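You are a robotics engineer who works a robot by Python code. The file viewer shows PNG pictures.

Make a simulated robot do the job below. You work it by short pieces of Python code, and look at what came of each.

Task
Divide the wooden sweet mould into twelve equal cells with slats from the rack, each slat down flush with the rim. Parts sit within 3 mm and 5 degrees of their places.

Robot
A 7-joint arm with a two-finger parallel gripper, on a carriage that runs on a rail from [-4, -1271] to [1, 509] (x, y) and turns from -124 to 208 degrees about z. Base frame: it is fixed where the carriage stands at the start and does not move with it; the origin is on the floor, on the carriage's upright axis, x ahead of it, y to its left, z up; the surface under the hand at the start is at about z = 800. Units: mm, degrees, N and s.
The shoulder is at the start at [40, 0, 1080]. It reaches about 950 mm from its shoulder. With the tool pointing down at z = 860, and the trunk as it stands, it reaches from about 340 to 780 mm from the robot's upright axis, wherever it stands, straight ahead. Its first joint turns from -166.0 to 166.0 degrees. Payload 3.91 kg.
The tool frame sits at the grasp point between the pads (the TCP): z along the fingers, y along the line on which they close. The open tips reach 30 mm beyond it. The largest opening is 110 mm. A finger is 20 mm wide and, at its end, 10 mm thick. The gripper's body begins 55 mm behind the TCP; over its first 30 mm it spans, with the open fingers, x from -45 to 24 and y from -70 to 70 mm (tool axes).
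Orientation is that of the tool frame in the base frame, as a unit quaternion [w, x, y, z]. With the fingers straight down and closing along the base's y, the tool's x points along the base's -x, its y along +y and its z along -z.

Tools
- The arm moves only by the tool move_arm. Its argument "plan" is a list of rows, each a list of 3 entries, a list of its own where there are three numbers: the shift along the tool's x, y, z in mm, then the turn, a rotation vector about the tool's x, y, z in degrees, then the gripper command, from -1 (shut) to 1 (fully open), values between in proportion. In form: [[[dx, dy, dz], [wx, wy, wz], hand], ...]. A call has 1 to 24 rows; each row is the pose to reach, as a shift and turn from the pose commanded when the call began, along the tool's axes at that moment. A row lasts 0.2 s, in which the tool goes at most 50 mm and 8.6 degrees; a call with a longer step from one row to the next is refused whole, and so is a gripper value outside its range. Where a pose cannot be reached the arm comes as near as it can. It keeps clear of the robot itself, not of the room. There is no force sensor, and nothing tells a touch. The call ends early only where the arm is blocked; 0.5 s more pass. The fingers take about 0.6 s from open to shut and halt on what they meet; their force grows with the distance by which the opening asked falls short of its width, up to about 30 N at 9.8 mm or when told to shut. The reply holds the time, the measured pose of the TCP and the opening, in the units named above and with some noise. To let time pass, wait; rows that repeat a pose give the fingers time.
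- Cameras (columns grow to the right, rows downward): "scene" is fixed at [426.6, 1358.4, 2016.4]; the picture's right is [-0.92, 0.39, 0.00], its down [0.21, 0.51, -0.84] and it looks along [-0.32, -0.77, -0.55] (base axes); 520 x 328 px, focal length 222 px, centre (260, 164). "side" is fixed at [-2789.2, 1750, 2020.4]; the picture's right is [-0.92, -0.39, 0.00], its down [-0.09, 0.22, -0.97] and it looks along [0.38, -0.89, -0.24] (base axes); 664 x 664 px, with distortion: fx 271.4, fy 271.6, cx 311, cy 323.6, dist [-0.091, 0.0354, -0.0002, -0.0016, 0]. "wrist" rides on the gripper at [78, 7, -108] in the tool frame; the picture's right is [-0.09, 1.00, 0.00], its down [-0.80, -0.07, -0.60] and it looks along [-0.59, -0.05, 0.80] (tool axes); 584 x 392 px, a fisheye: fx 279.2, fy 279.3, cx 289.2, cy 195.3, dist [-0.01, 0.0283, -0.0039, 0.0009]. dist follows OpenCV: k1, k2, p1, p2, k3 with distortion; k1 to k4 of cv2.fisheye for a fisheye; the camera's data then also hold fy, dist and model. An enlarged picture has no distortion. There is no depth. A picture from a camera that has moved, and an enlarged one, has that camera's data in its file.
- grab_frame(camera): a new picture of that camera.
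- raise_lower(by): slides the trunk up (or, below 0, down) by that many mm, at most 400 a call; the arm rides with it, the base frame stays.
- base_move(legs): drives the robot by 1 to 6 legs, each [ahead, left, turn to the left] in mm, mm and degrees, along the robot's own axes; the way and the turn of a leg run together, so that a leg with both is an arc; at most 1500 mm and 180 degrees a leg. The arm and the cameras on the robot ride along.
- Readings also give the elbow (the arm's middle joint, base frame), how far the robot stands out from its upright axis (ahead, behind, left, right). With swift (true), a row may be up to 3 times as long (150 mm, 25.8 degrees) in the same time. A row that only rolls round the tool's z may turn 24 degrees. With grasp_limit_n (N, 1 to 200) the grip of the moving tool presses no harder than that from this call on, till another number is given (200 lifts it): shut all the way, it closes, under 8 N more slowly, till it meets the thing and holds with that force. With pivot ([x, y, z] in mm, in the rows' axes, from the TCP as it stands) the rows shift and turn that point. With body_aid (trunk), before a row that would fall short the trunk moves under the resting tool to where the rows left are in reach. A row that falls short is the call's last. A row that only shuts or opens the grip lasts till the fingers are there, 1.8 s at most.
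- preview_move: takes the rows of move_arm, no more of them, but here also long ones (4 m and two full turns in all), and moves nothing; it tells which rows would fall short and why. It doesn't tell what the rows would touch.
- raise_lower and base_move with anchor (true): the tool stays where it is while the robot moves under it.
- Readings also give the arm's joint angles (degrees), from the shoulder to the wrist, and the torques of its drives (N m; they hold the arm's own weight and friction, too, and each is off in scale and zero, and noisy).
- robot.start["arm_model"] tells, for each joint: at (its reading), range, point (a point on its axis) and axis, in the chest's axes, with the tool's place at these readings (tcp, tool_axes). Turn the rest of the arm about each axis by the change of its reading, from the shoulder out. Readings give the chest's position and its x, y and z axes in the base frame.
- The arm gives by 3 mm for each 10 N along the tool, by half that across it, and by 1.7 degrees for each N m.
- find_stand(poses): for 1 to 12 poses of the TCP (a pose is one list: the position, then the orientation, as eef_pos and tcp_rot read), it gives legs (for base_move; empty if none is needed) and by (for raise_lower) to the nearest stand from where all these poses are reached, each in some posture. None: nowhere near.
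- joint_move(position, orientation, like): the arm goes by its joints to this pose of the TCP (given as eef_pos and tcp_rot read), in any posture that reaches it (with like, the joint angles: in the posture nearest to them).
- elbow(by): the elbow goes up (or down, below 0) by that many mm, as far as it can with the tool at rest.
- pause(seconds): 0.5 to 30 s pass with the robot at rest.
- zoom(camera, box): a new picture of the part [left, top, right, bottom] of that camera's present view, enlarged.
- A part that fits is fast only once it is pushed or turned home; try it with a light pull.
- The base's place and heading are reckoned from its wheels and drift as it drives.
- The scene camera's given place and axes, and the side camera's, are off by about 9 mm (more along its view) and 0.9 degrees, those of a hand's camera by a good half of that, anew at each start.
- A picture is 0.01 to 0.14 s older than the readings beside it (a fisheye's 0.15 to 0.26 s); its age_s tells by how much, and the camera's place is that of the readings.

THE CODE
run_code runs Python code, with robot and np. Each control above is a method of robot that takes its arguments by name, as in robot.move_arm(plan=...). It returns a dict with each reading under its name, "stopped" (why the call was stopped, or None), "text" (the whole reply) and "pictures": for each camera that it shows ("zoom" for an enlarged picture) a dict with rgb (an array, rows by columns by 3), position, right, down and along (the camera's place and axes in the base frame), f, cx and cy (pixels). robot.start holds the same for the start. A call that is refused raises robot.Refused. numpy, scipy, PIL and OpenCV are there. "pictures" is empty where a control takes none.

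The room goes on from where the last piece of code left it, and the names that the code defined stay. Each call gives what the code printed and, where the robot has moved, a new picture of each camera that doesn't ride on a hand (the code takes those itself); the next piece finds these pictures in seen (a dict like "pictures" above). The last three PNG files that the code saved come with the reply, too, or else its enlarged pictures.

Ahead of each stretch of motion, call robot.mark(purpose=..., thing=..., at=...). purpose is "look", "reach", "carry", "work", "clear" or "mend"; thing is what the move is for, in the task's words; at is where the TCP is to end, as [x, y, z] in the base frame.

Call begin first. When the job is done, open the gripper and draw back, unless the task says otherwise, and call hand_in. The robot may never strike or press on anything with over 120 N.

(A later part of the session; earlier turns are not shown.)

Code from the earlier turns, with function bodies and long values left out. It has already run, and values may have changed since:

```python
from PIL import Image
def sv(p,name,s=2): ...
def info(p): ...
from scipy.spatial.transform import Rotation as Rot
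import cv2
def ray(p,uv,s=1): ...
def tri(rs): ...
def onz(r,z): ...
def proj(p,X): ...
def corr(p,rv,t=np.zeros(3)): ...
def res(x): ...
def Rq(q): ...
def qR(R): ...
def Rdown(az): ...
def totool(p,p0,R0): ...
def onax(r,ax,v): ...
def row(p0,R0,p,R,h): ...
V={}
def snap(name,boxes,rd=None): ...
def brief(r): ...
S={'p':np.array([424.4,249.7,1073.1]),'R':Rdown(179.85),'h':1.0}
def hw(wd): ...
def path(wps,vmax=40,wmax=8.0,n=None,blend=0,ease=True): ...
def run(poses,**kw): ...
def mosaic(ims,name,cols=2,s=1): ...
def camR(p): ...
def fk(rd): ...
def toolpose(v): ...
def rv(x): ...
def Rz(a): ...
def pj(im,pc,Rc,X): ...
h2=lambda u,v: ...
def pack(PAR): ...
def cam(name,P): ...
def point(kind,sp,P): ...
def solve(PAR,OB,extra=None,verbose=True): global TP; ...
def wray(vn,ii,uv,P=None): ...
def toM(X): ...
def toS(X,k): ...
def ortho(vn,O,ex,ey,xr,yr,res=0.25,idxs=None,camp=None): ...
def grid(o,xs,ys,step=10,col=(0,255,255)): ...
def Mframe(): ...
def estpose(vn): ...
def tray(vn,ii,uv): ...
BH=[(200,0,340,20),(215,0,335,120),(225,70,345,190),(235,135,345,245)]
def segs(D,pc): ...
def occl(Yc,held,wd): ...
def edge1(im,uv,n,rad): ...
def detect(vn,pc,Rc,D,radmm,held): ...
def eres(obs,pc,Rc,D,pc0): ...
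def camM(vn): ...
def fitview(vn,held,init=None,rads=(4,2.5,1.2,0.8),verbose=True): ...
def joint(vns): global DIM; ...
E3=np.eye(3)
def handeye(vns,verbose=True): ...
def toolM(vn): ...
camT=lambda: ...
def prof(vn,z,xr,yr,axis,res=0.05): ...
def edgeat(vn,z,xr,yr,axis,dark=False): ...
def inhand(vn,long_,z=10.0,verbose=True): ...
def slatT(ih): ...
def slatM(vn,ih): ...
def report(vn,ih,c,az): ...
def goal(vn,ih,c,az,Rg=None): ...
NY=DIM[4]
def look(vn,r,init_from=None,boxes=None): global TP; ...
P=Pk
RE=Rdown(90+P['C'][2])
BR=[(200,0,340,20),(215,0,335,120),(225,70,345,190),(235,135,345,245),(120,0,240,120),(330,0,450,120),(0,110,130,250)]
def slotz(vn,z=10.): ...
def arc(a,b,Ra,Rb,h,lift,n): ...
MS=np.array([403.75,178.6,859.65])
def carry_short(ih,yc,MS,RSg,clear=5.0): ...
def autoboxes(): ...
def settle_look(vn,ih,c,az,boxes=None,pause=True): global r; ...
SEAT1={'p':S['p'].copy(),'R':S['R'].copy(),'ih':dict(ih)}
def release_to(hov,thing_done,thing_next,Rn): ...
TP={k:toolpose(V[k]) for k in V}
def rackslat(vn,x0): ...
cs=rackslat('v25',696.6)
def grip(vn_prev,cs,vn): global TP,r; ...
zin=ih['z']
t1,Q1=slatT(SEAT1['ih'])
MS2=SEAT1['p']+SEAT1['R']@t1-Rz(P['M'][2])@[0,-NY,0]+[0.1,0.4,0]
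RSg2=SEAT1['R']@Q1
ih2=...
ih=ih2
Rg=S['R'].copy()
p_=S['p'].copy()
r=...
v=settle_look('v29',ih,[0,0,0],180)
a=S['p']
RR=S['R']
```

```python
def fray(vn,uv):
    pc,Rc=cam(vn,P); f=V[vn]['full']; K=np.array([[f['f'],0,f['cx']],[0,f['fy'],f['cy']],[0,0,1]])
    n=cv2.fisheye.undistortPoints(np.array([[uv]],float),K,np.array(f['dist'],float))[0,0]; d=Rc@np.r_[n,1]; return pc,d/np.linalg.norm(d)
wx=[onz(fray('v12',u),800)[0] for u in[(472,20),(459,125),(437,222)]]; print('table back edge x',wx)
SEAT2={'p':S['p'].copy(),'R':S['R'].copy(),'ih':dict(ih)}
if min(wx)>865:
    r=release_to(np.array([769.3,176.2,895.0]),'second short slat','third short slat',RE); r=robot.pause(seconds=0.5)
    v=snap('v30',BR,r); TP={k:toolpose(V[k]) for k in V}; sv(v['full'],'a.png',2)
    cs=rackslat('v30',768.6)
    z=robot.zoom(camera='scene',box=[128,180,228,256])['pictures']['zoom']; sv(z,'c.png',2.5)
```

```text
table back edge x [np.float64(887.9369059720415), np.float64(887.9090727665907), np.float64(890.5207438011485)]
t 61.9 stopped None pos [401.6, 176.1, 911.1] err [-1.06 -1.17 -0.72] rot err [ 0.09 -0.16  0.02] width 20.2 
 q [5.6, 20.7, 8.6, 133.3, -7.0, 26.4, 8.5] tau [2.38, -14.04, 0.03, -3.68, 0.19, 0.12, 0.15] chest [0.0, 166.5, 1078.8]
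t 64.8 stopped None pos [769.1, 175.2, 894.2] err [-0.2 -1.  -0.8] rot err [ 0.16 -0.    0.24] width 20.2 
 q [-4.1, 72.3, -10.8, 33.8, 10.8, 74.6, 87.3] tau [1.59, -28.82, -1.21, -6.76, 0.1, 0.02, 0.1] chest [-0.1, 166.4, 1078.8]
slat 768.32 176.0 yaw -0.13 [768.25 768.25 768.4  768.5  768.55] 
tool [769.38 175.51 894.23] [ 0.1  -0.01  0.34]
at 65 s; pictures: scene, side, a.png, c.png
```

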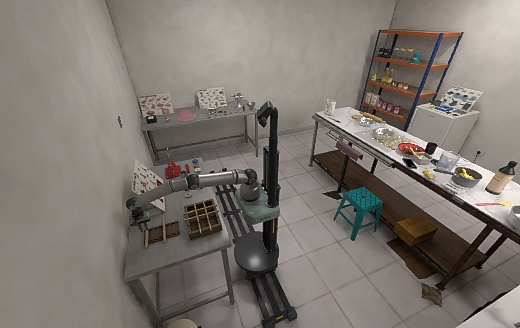

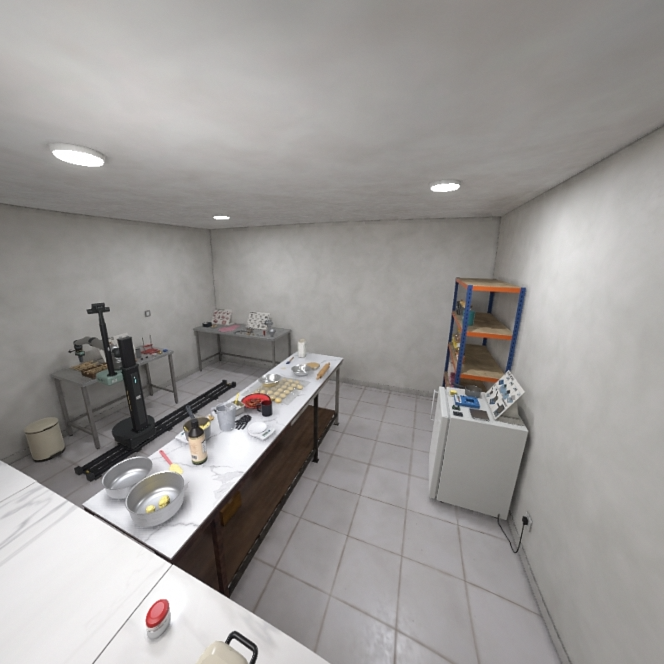

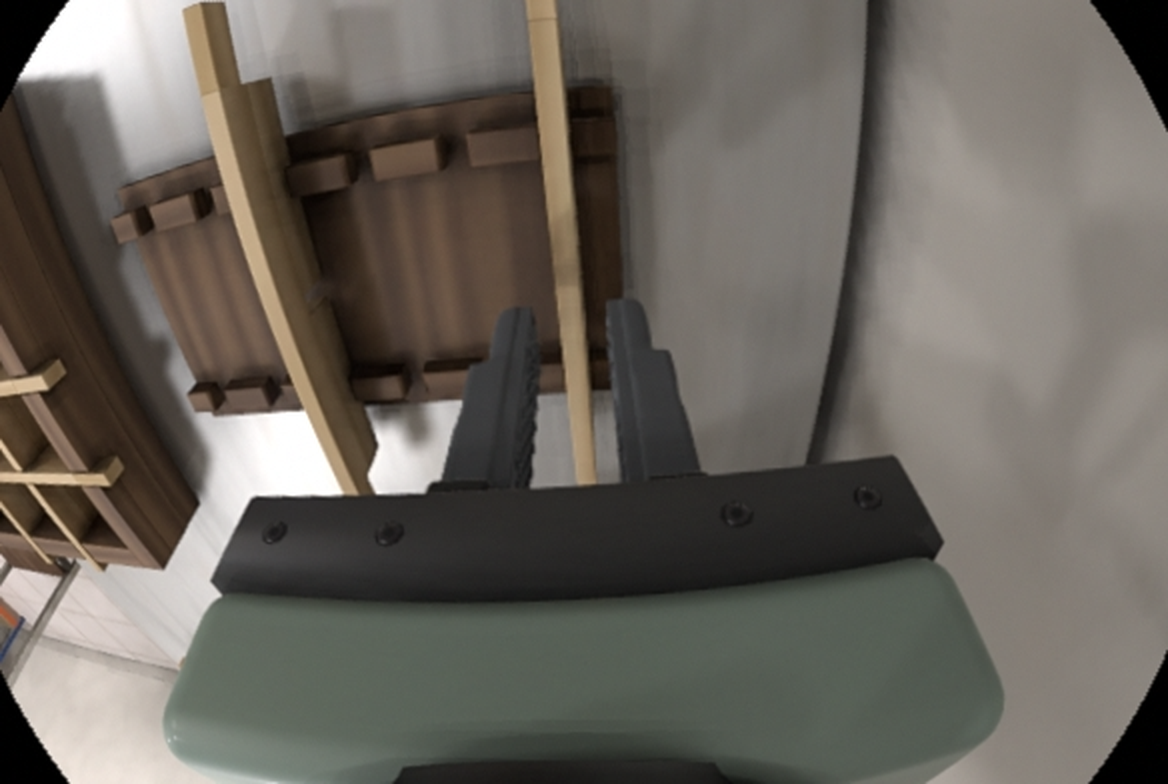

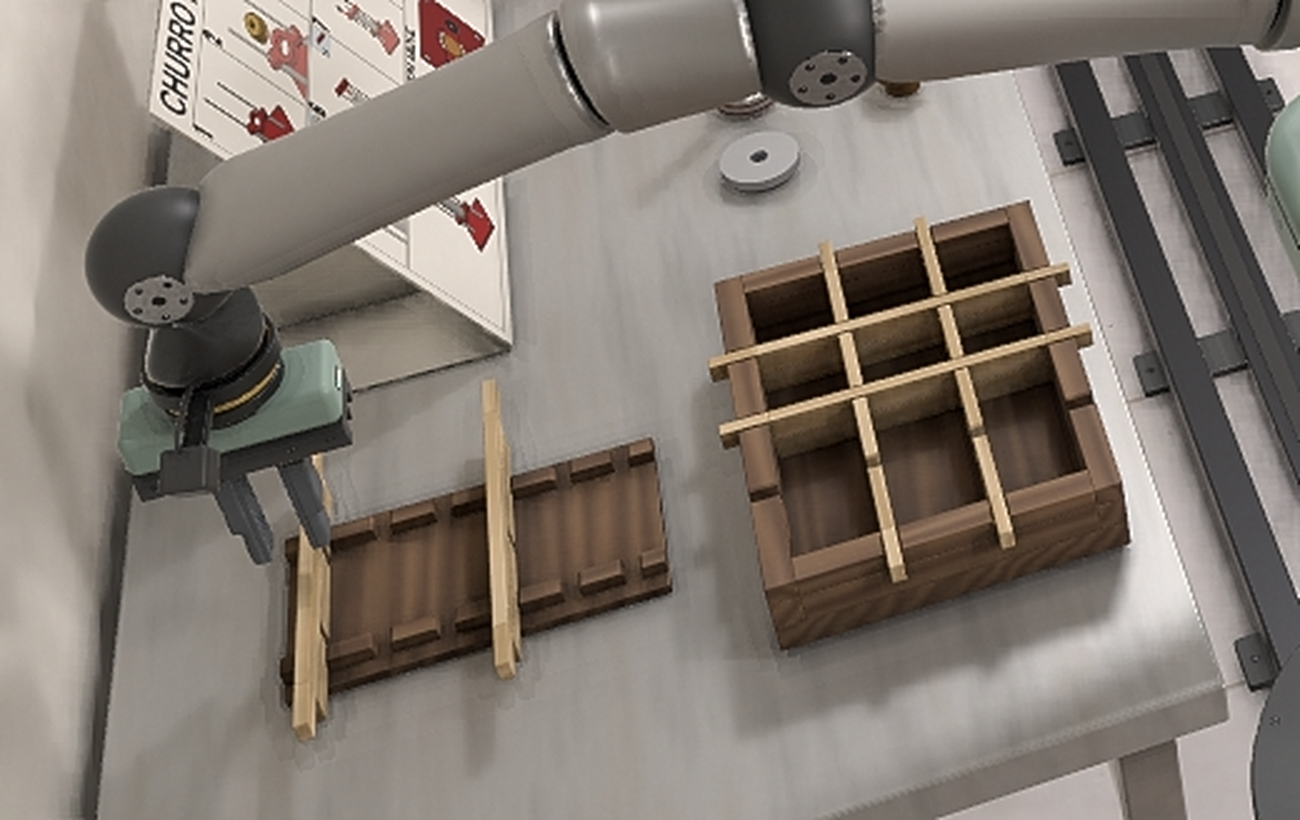

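```python
ih=grip('v30',cs,'v31'); zin=ih['z']
t2,Q2=slatT(SEAT2['ih']); MS3=SEAT2['p']+SEAT2['R']@t2+[0.5,0.2,-0.3]; RSg3=SEAT2['R']@Q2; print(MS3)
if 6.5<r['width']<8.5 and 86<ih['seam']<93 and abs(ih['k'])<0.012:
    ps,seat=carry_short(ih,NY,MS3,RSg3,clear=5.0)
    robot.mark(purpose='carry',thing='third short slat',at=[float(x) for x in seat])
    r=run(ps); v=settle_look('v32',ih,[0,NY,0],180)
    ih2=inhand('v32',False,z=zin); ih2['half']=89.45; ih2['pitch']=ih['pitch']; report('v32',ih2,[0,NY,0],180)
    sv(v['full'],'b.png',2); mosaic([v['ims'][0],v['ims'][2]],'c.png')
```

```text
t 66.7 stopped None pos [767.1, 176.2, 852.3] err [-1.14 -0.99 -0.97] rot err [ 0.16 -0.    0.4 ] width 7.2 
 q [-4.2, 74.8, -10.6, 35.5, 11.0, 70.4, 87.1] tau [2.18, -29.39, -1.27, -6.73, 0.08, 0.04, 0.18] chest [-0.1, 166.4, 1078.8]
[767.6  176.63 852.73] [0.13 0.01 0.32] zin 10.23109952583377
in hand: y0 -0.09 yaw 0.273 seam 89.25 res [-0.02  0.02  0.   -0.02 -0.02  0.03  0.02  0.02  0.02 -0.03  0.   -0.02]
[404.23 177.42 860.25]
t 70.7 stopped None pos [405.6, 239.5, 909.0] err [ 1.36 -0.08 -1.78] rot err [ 0.2  -0.12  0.08] width 7.2 
 q [-4.9, 22.1, 7.8, 131.3, -6.4, 27.1, 17.4] tau [1.78, -14.87, -0.33, -3.59, 0.05, 0.03, 0.22] chest [-0.1, 166.4, 1078.8]
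v32 n 291 med 0.033 p90 0.25 shift [-0.43  0.18  0.45] rot [-0.09  0.02  0.02]
top centre - place [ 1.91  0.21 38.91] rot [-0.11 -0.02  0.  ]
  near bottom corner off [1.92 0.14 3.58]
  far  bottom corner off [1.92 0.15 3.64]
in hand: y0 -0.07 yaw 0.171 seam 89.45 res [ 0.01 -0.01  0.01 -0.03  0.   -0.02  0.01 -0.01  0.02  0.    0.03 -0.02]
top centre - place [ 1.71  0.23 38.91] rot [-0.11 -0.02  0.1 ]
  near bottom corner off [1.72 0.   3.58]
  far  bottom corner off [1.72 0.33 3.64]
at 71 s; pictures: scene, side, a.png, b.png, c.png
```

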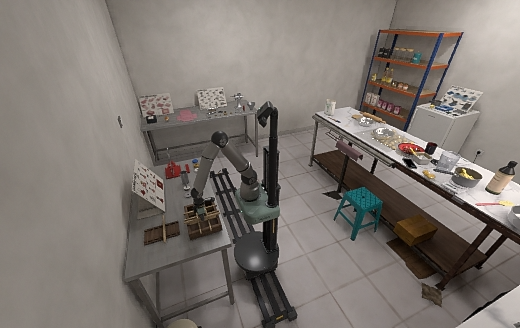

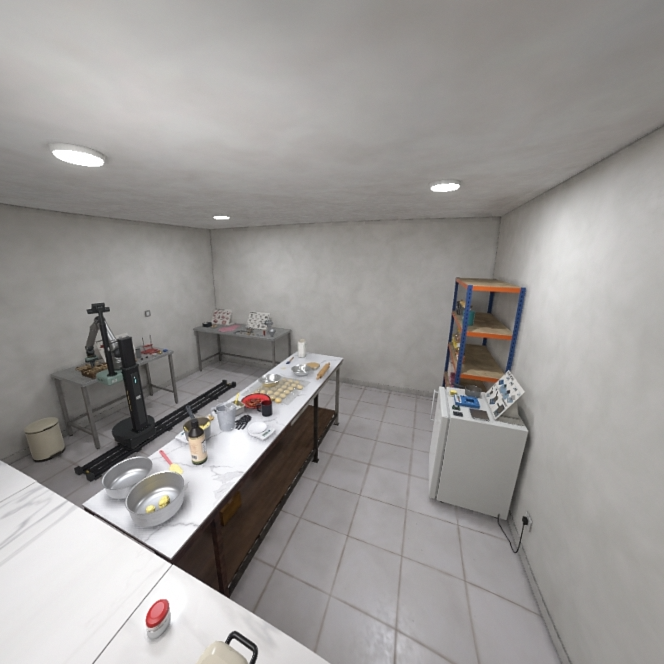

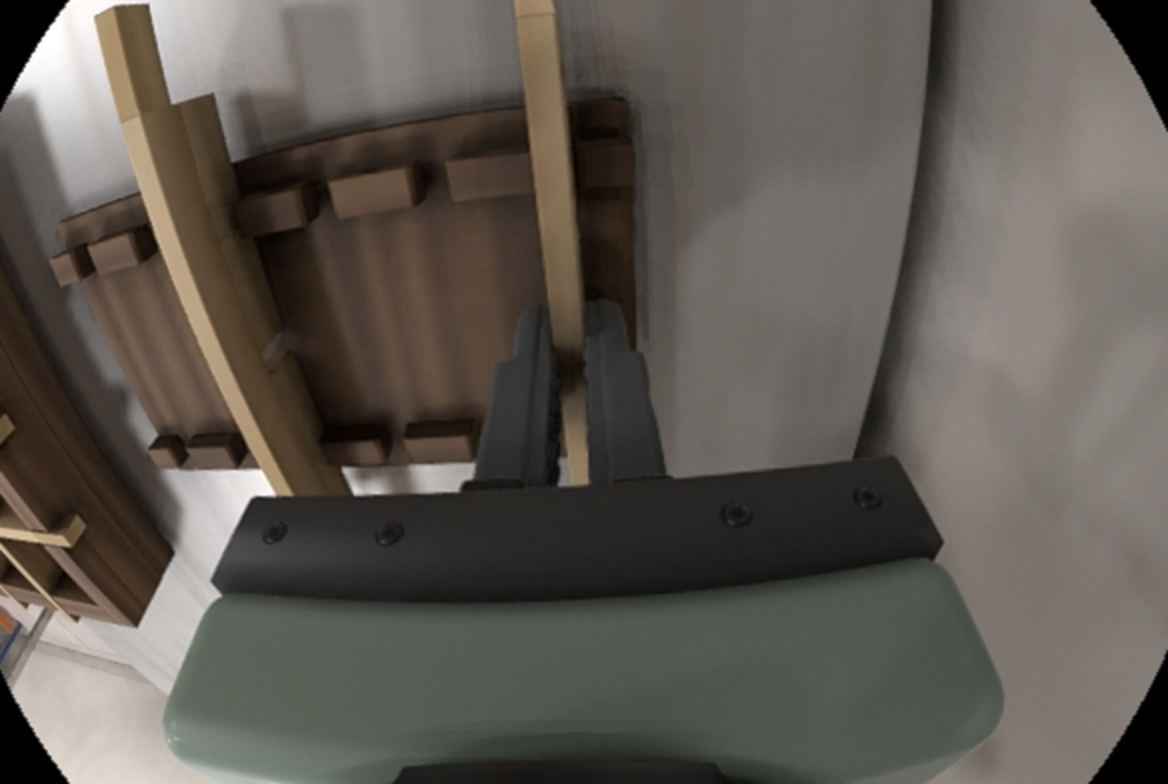

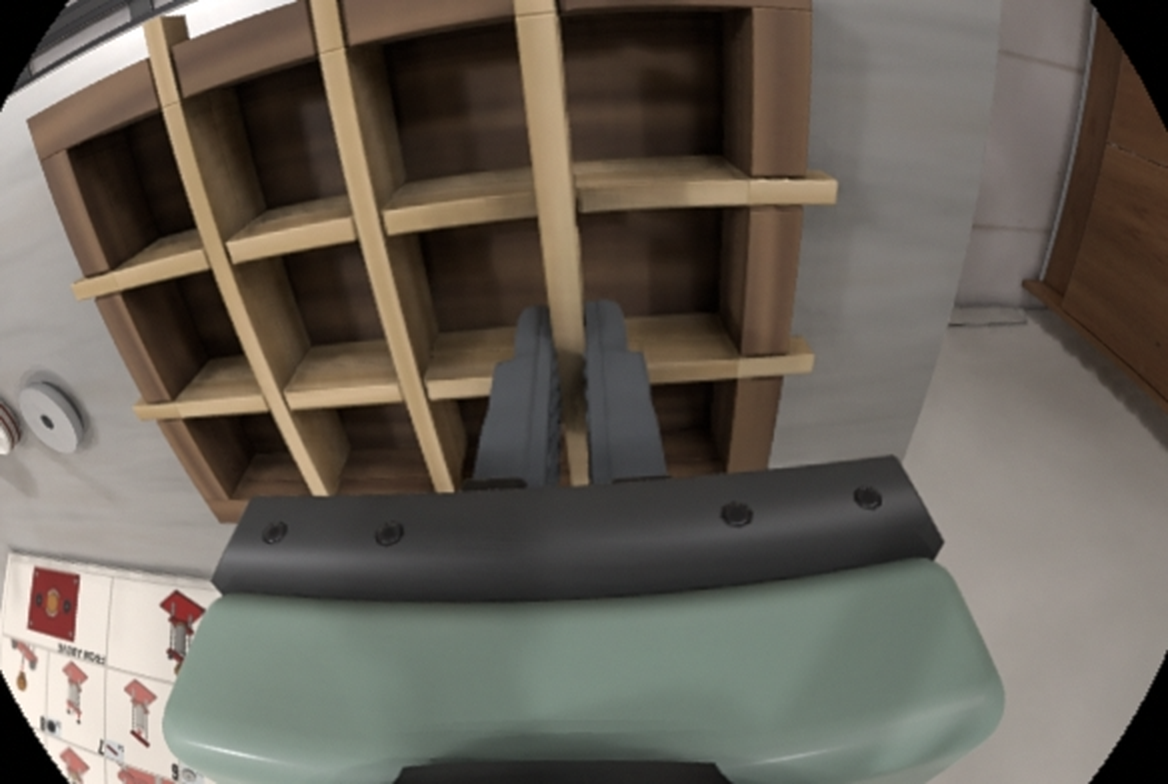

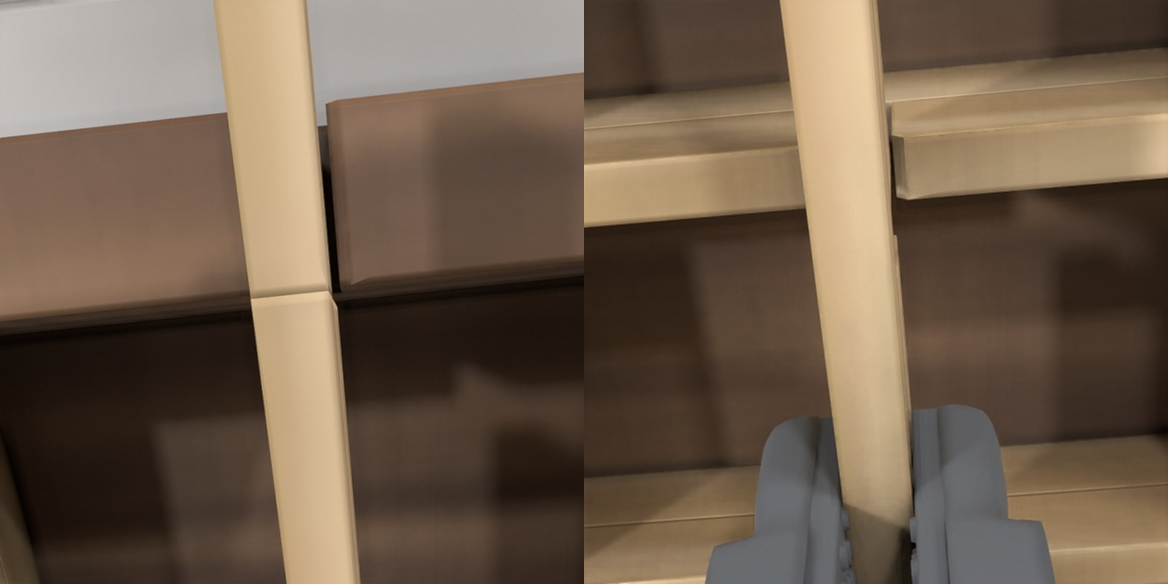

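```python
ih=ih2; ih['seam']=89.35
Rg=S['R'].copy(); p_=S['p'].copy()
r=run([(p_+[-1.6,-0.1,-3],Rg,-1),(p_+[-1.7,-0.1,-9],Rg,-1),(p_+[-1.7,-0.1,-15],Rg,-1)])
v=settle_look('v33',ih,[0,NY,0],180); inhand('v33',False,z=zin); mosaic([v['ims'][0],v['ims'][2]],'b.png')
```

```text
t 72.2 stopped None pos [402.7, 239.2, 894.2] err [ 0.16 -0.28 -1.58] rot err [ 0.2  -0.12  0.08] width 7.2 
 q [-5.4, 24.0, 7.1, 131.9, -7.0, 24.5, 18.0] tau [2.53, -14.9, -0.12, -3.05, 0.11, 0.07, 0.13] chest [-0.2, 166.4, 1078.8]
v33 n 273 med 0.03 p90 0.24 shift [-0.23 -0.28 -0.01] rot [-0.13  0.06  0.03]
top centre - place [-0.6  -0.42 24.23] rot [-0.13 -0.01  0.08]
  near bottom corner off [ -0.59  -0.63 -11.09]
  far  bottom corner off [ -0.59  -0.37 -11.05]
in hand: y0 -0.07 yaw 0.123 seam 89.45 res [-0.    0.02 -0.02  0.01 -0.02  0.01 -0.02 -0.    0.02 -0.01  0.01 -0.  ]
at 73 s; pictures: scene, side, b.png
```

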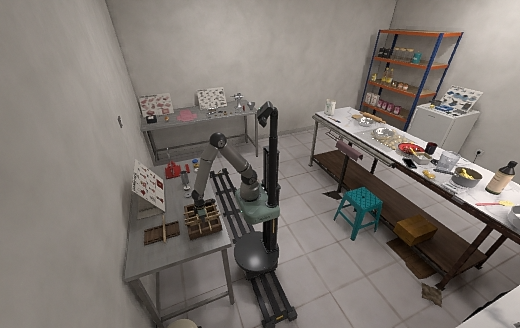

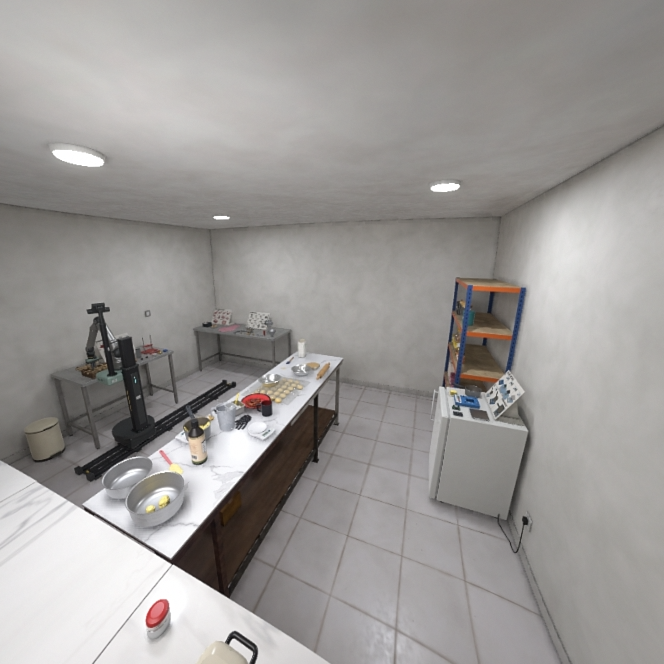

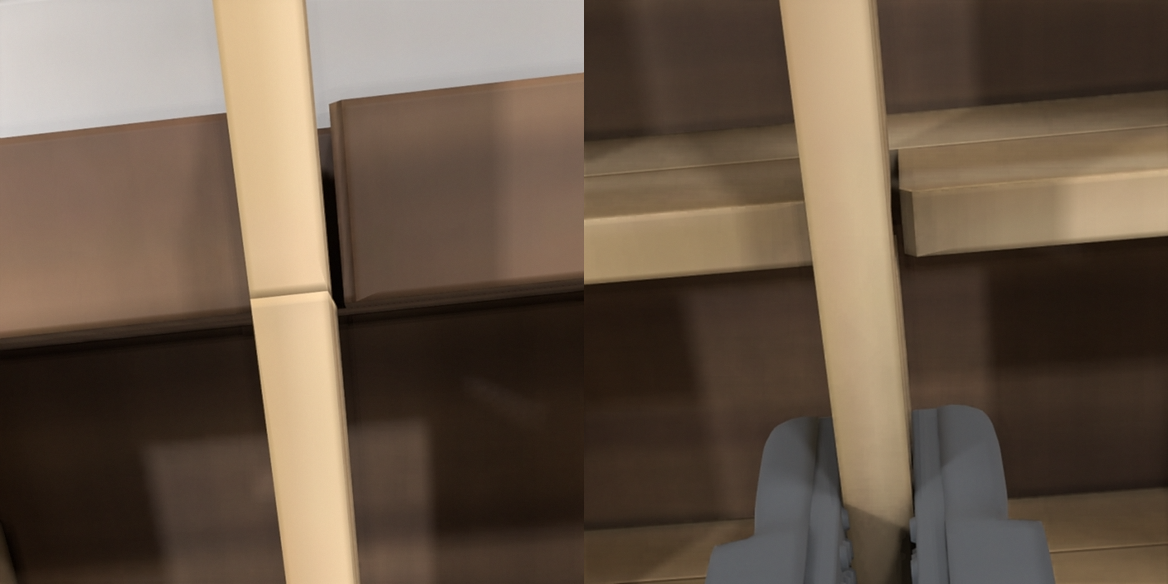

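```python
Rg=S['R'].copy(); p_=S['p'].copy()
r=run([(p_+[0.65,0.45,-2],Rg,-1),(p_+[0.65,0.45,-6],Rg,-1)])
v=settle_look('v34',ih,[0,NY,0],180); inhand('v34',False,z=zin); mosaic([v['ims'][0],v['ims'][2]],'b.png')
```

```text
t 73.4 stopped None pos [402.2, 239.2, 889.5] err [-0.99 -0.73 -0.28] rot err [ 0.2  -0.23 -0.03] width 7.2 
 q [-5.6, 24.6, 6.9, 132.0, -7.2, 23.6, 18.2] tau [1.71, -13.7, -0.04, -1.88, 0.15, 0.57, 0.14] chest [0.1, 166.4, 1078.8]
v34 n 266 med 0.029 p90 0.26 shift [-0.06 -0.15  0.02] rot [-0.08  0.04  0.09]
top centre - place [-0.68 -0.28 19.65] rot [-0.1  -0.14  0.08]
  near bottom corner off [ -0.59  -0.47 -15.86]
  far  bottom corner off [ -0.59  -0.21 -15.43]
in hand: y0 -0.07 yaw 0.122 seam 89.45 res [-0.    0.01 -0.02  0.01 -0.02  0.    0.02 -0.01  0.02 -0.01  0.   -0.01]
at 74 s; pictures: scene, side, b.png
```

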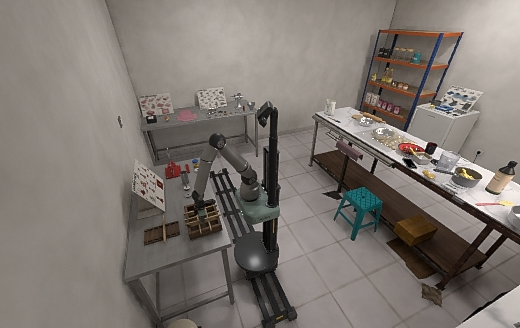

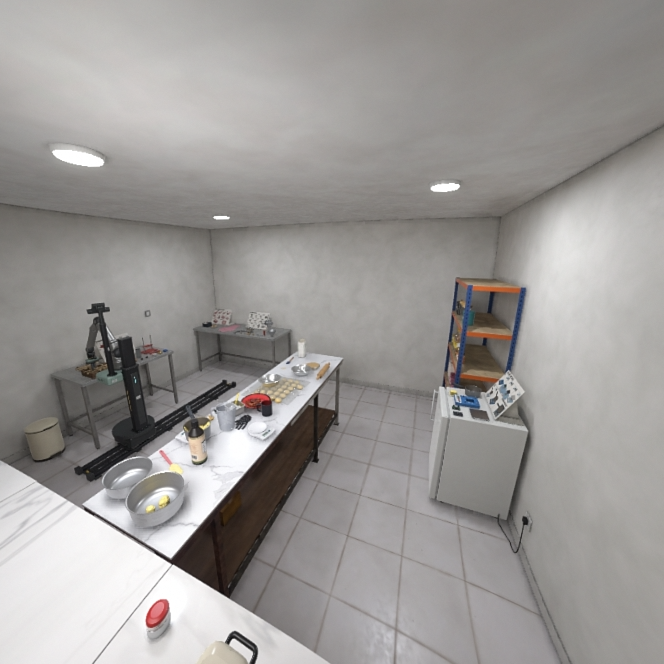

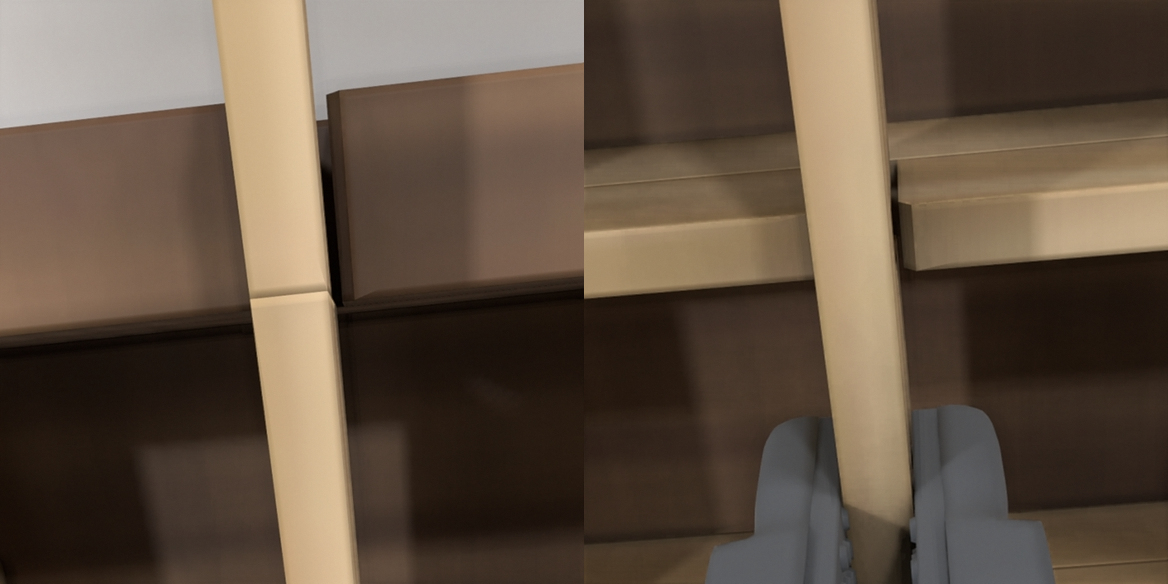

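```python
outs=[]
for vn,yc in(('v28',0),('v33',NY),('v34',NY)):
    o,xs,ys=ortho(vn,np.array([0,0,-14.]),E3[1],E3[0],(yc-2,yc+9),(-95,-85),0.02,camp=V[vn]['cm']); outs.append(grid(o,xs,ys,1))
Image.fromarray(np.hstack(outs)).save('a.png')
z=robot.zoom(camera='side',box=[80,358,112,380])['pictures']['zoom']; sv(z,'b.png',1.8)
z=robot.zoom(camera='scene',box=[182,205,226,238])['pictures']['zoom']; sv(z,'c.png',2.5)
for k in('v22','v23','v24','v28','v29','v32','v33','v34'): print(k,V[k]['rd']['joint torques'],V[k]['rd']['eef_pos'])
# depth of the notch floor from the earlier views
o,xs,ys=ortho('v3',np.array([-90.0,0,0]),E3[1],-E3[2],(40,80),(-3,38),0.05,camp=V['v3']['cm']); Image.fromarray(grid(o,xs,ys,2)).save('c.png')
```

```text
v22 [2.03, -14.56, 0.06, -3.51, 0.08, 0.04, 0.16] [405.9, 116.8, 892.0]
v23 [2.09, -15.05, 0.0, -3.36, 0.06, 0.09, 0.18] [405.6, 116.3, 884.4]
v24 [3.04, -15.28, -1.16, -3.08, -0.18, 0.11, 0.11] [405.4, 115.6, 868.7]
v28 [2.17, -14.68, -0.23, -3.26, 0.08, 0.07, 0.17] [402.8, 177.4, 891.1]
v29 [3.04, -14.89, -1.42, -2.52, -0.15, 0.31, 0.13] [401.4, 176.7, 868.8]
v32 [2.19, -14.54, -0.11, -3.84, 0.1, 0.08, 0.18] [405.6, 239.4, 909.2]
v33 [2.16, -14.92, -0.15, -3.59, 0.1, 0.1, 0.17] [402.7, 239.1, 894.3]
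v34 [2.05, -13.94, -0.06, -1.86, 0.14, 0.54, 0.18] [402.1, 239.2, 889.5]
at 74 s; pictures: a.png, b.png, c.png
```

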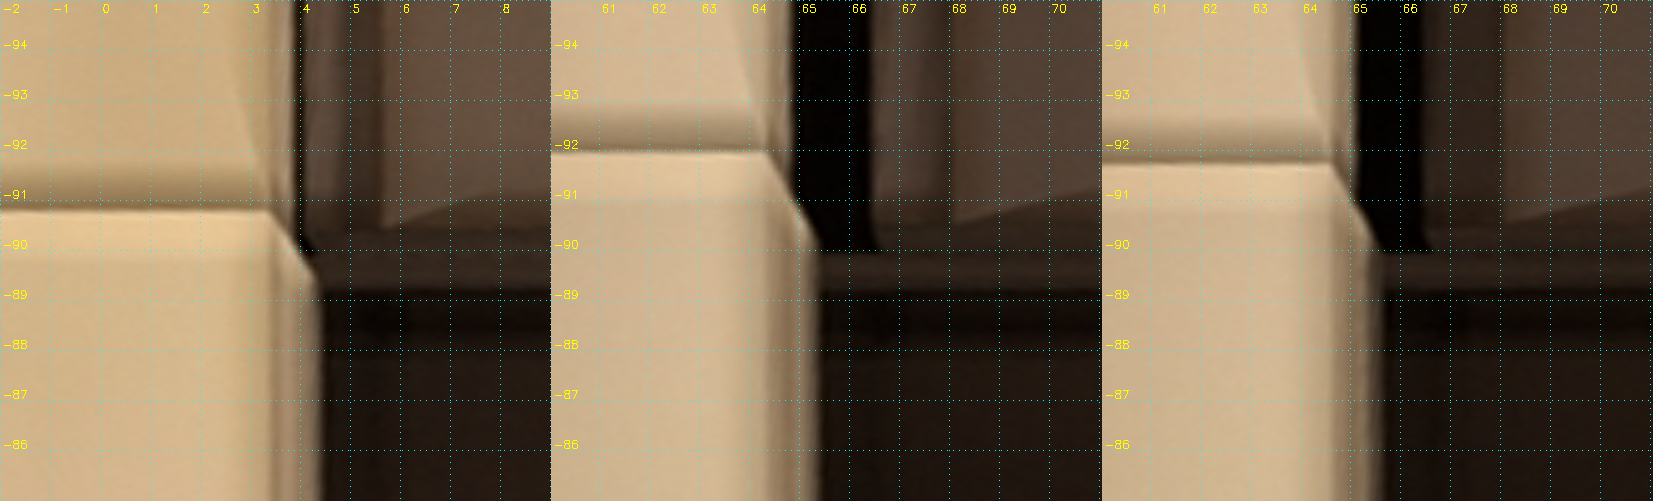

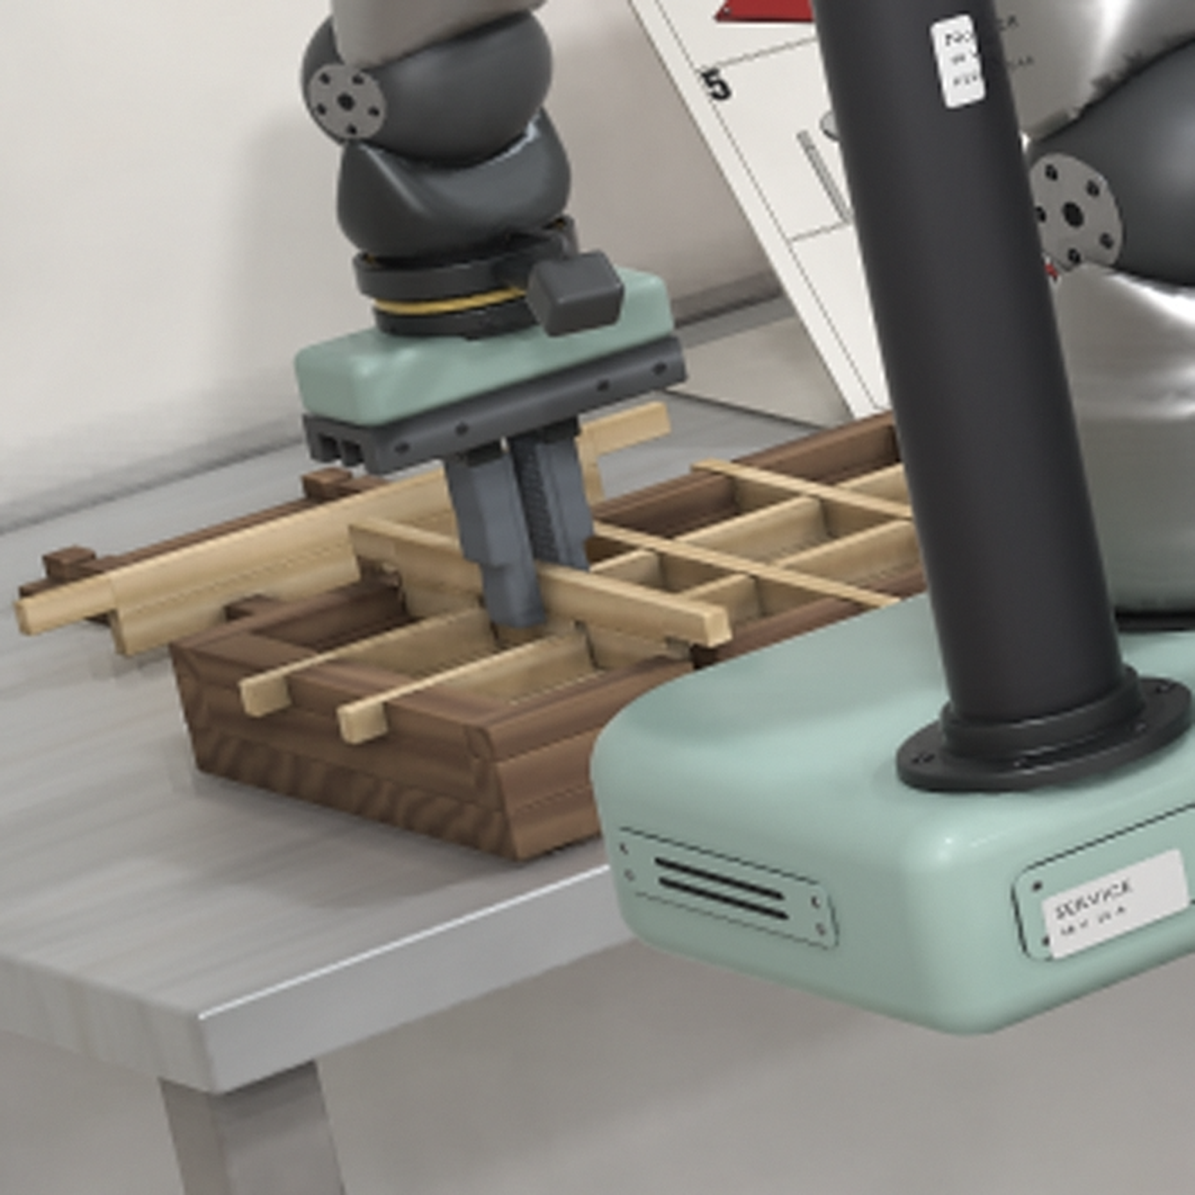

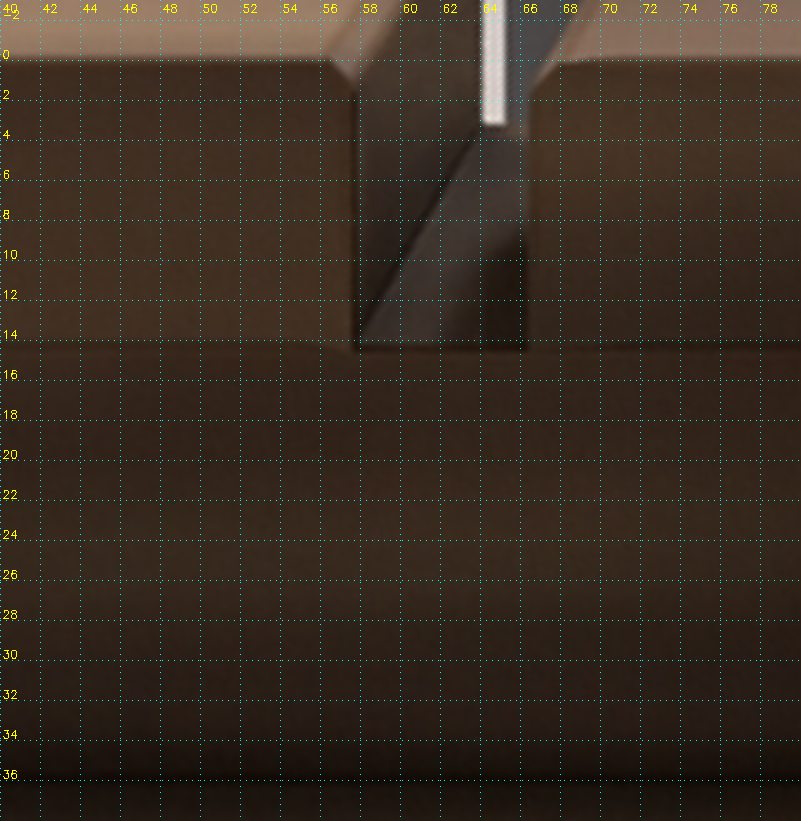

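```python
Rg=S['R'].copy(); p_=S['p'].copy()
r=run([(p_+[0.6,0.1,-2],Rg,-1),(p_+[0.7,0.1,-7],Rg,-1),(p_+[0.7,0.1,-14],Rg,-1),(p_+[0.7,0.1,-18.6],Rg,-1)])
v=settle_look('v35',ih,[0,NY,0],180); inhand('v35',False,z=zin); mosaic([v['ims'][0],v['ims'][2]],'b.png'); print(r['joint torques'])
```

```text
t 75.0 stopped None pos [404.4, 239.8, 869.8] err [ 0.51 -0.23 -1.38] rot err [ 0.2  -0.12 -0.03] width 7.2 
 q [-6.5, 27.8, 6.0, 131.7, -7.9, 20.9, 18.9] tau [2.28, -14.81, -0.31, -3.03, 0.0, 0.0, 0.13] chest [-0.2, 166.4, 1078.8]
v35 n 239 med 0.037 p90 0.28 shift [-0.64  0.48 -0.26] rot [-0.22  0.02  0.12]
top centre - place [ 0.43  0.39 -0.39] rot [-0.22  0.02  0.11]
  near bottom corner off [  0.42   0.08 -35.67]
  far  bottom corner off [  0.42   0.43 -35.72]
in hand: y0 -0.07 yaw 0.107 seam 89.45 res [ 0.01  0.02 -0.01  0.01 -0.03 -0.01  0.01 -0.02 -0.   -0.03  0.03  0.02]
[2.05, -15.48, -0.21, -3.1, 0.06, 0.07, 0.19]
at 76 s; pictures: scene, side, b.png
```

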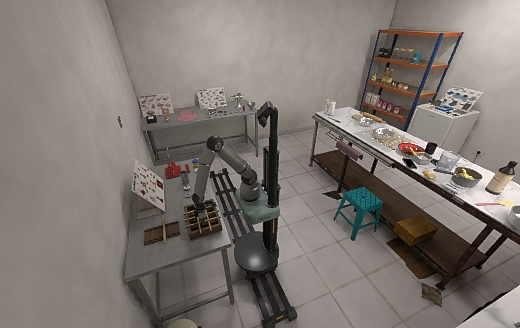

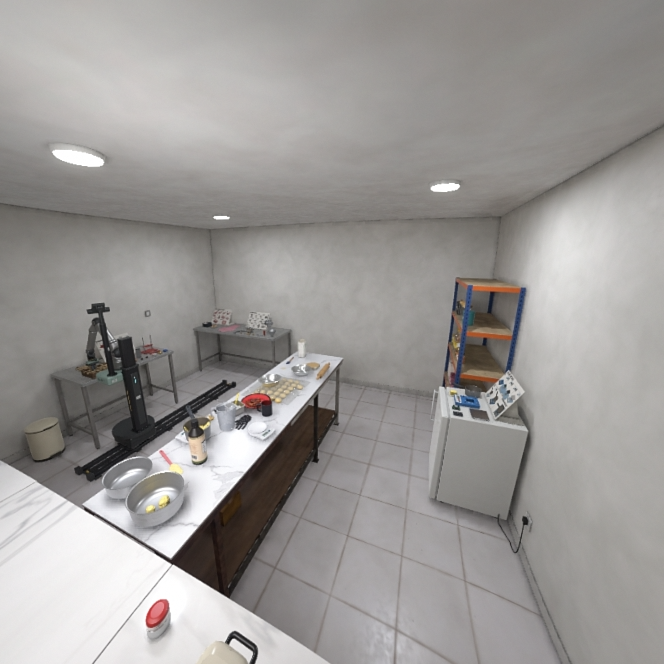

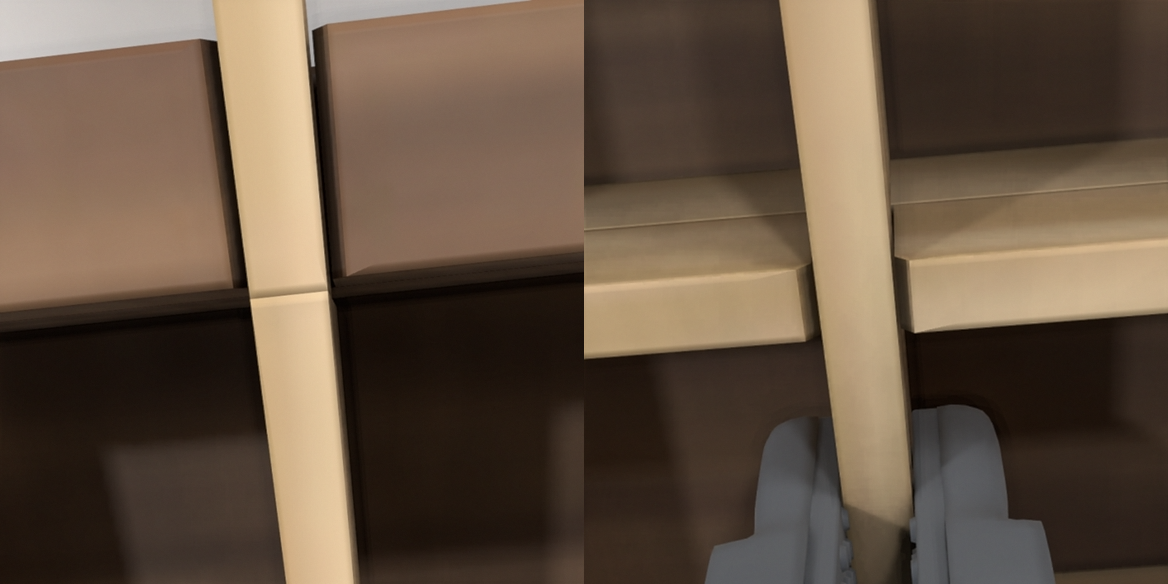

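```python
p_=S['p'].copy(); R_=S['R'].copy()
robot.mark(purpose='clear',thing='third short slat',at=[float(x) for x in p_+[0,0,160]])
r=run([(p_,R_,hw(20)),(p_+[0,0,14],R_,hw(20)),(p_+[0,0,45],R_,hw(20)),(p_+[0,0,85],R_,hw(20)),(p_+[0,0,120],R_,1),(p_+[0,0,148],R_,1),(p_+[0,0,160],R_,1)])
r=robot.pause(seconds=0.6); brief(r)
v=snap('v36',[(70,0,220,150),(190,0,340,130),(290,0,420,130),(90,90,230,230),(200,90,340,230),(290,90,420,220)],r); TP={k:toolpose(V[k]) for k in V}; fitview('v36',0)
o,xs,ys=ortho('v36',np.zeros(3),E3[1],E3[0],(-155,155),(-125,125),0.22,camp=V['v36']['cm']); Image.fromarray(grid(o,xs,ys,10)).save('a.png')
z=robot.zoom(camera='scene',box=[178,196,228,242])['pictures']['zoom']; sv(z,'b.png',2.5)
z=robot.zoom(camera='side',box=[74,352,118,384])['pictures']['zoom']; sv(z,'c.png',1.8)
```

```text
t 77.6 stopped None pos [404.8, 240.6, 1027.8] err [ 0.91  0.57 -3.38] rot err [ 0.08 -0.    0.08] width 109.8 
 q [-0.6, 7.3, 12.0, 126.2, -2.2, 46.9, 13.7] tau [2.4, -10.72, -0.52, -5.49, 0.14, -0.01, 0.15] chest [1.2, 165.8, 1080.8]
{'stopped': None, 't': 78.2, 'eef_pos': [404.7, 240.5, 1027.4], 'tcp_rot': [-0.002, -0.001, 1.0, -0.001], 'width': 109.8, 'joint angles': [-0.6, 7.3, 12.0, 126.2, -2.2, 46.8, 13.7], 'joint torques': [2.23, -10.97, -0.28, -5.57, 0.08, 0.04, 0.18], 'robot x, y, heading': [-0.5, 167.1, -0.3], 'chest position': [1.2, 165.9, 1080.8]}
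v36 n 385 med 0.042 p90 0.22 shift [-0.55 -0.36  0.33] rot [-0.06 -0.02 -0.02]
at 78 s; pictures: scene, side, a.png, b.png, c.png
```

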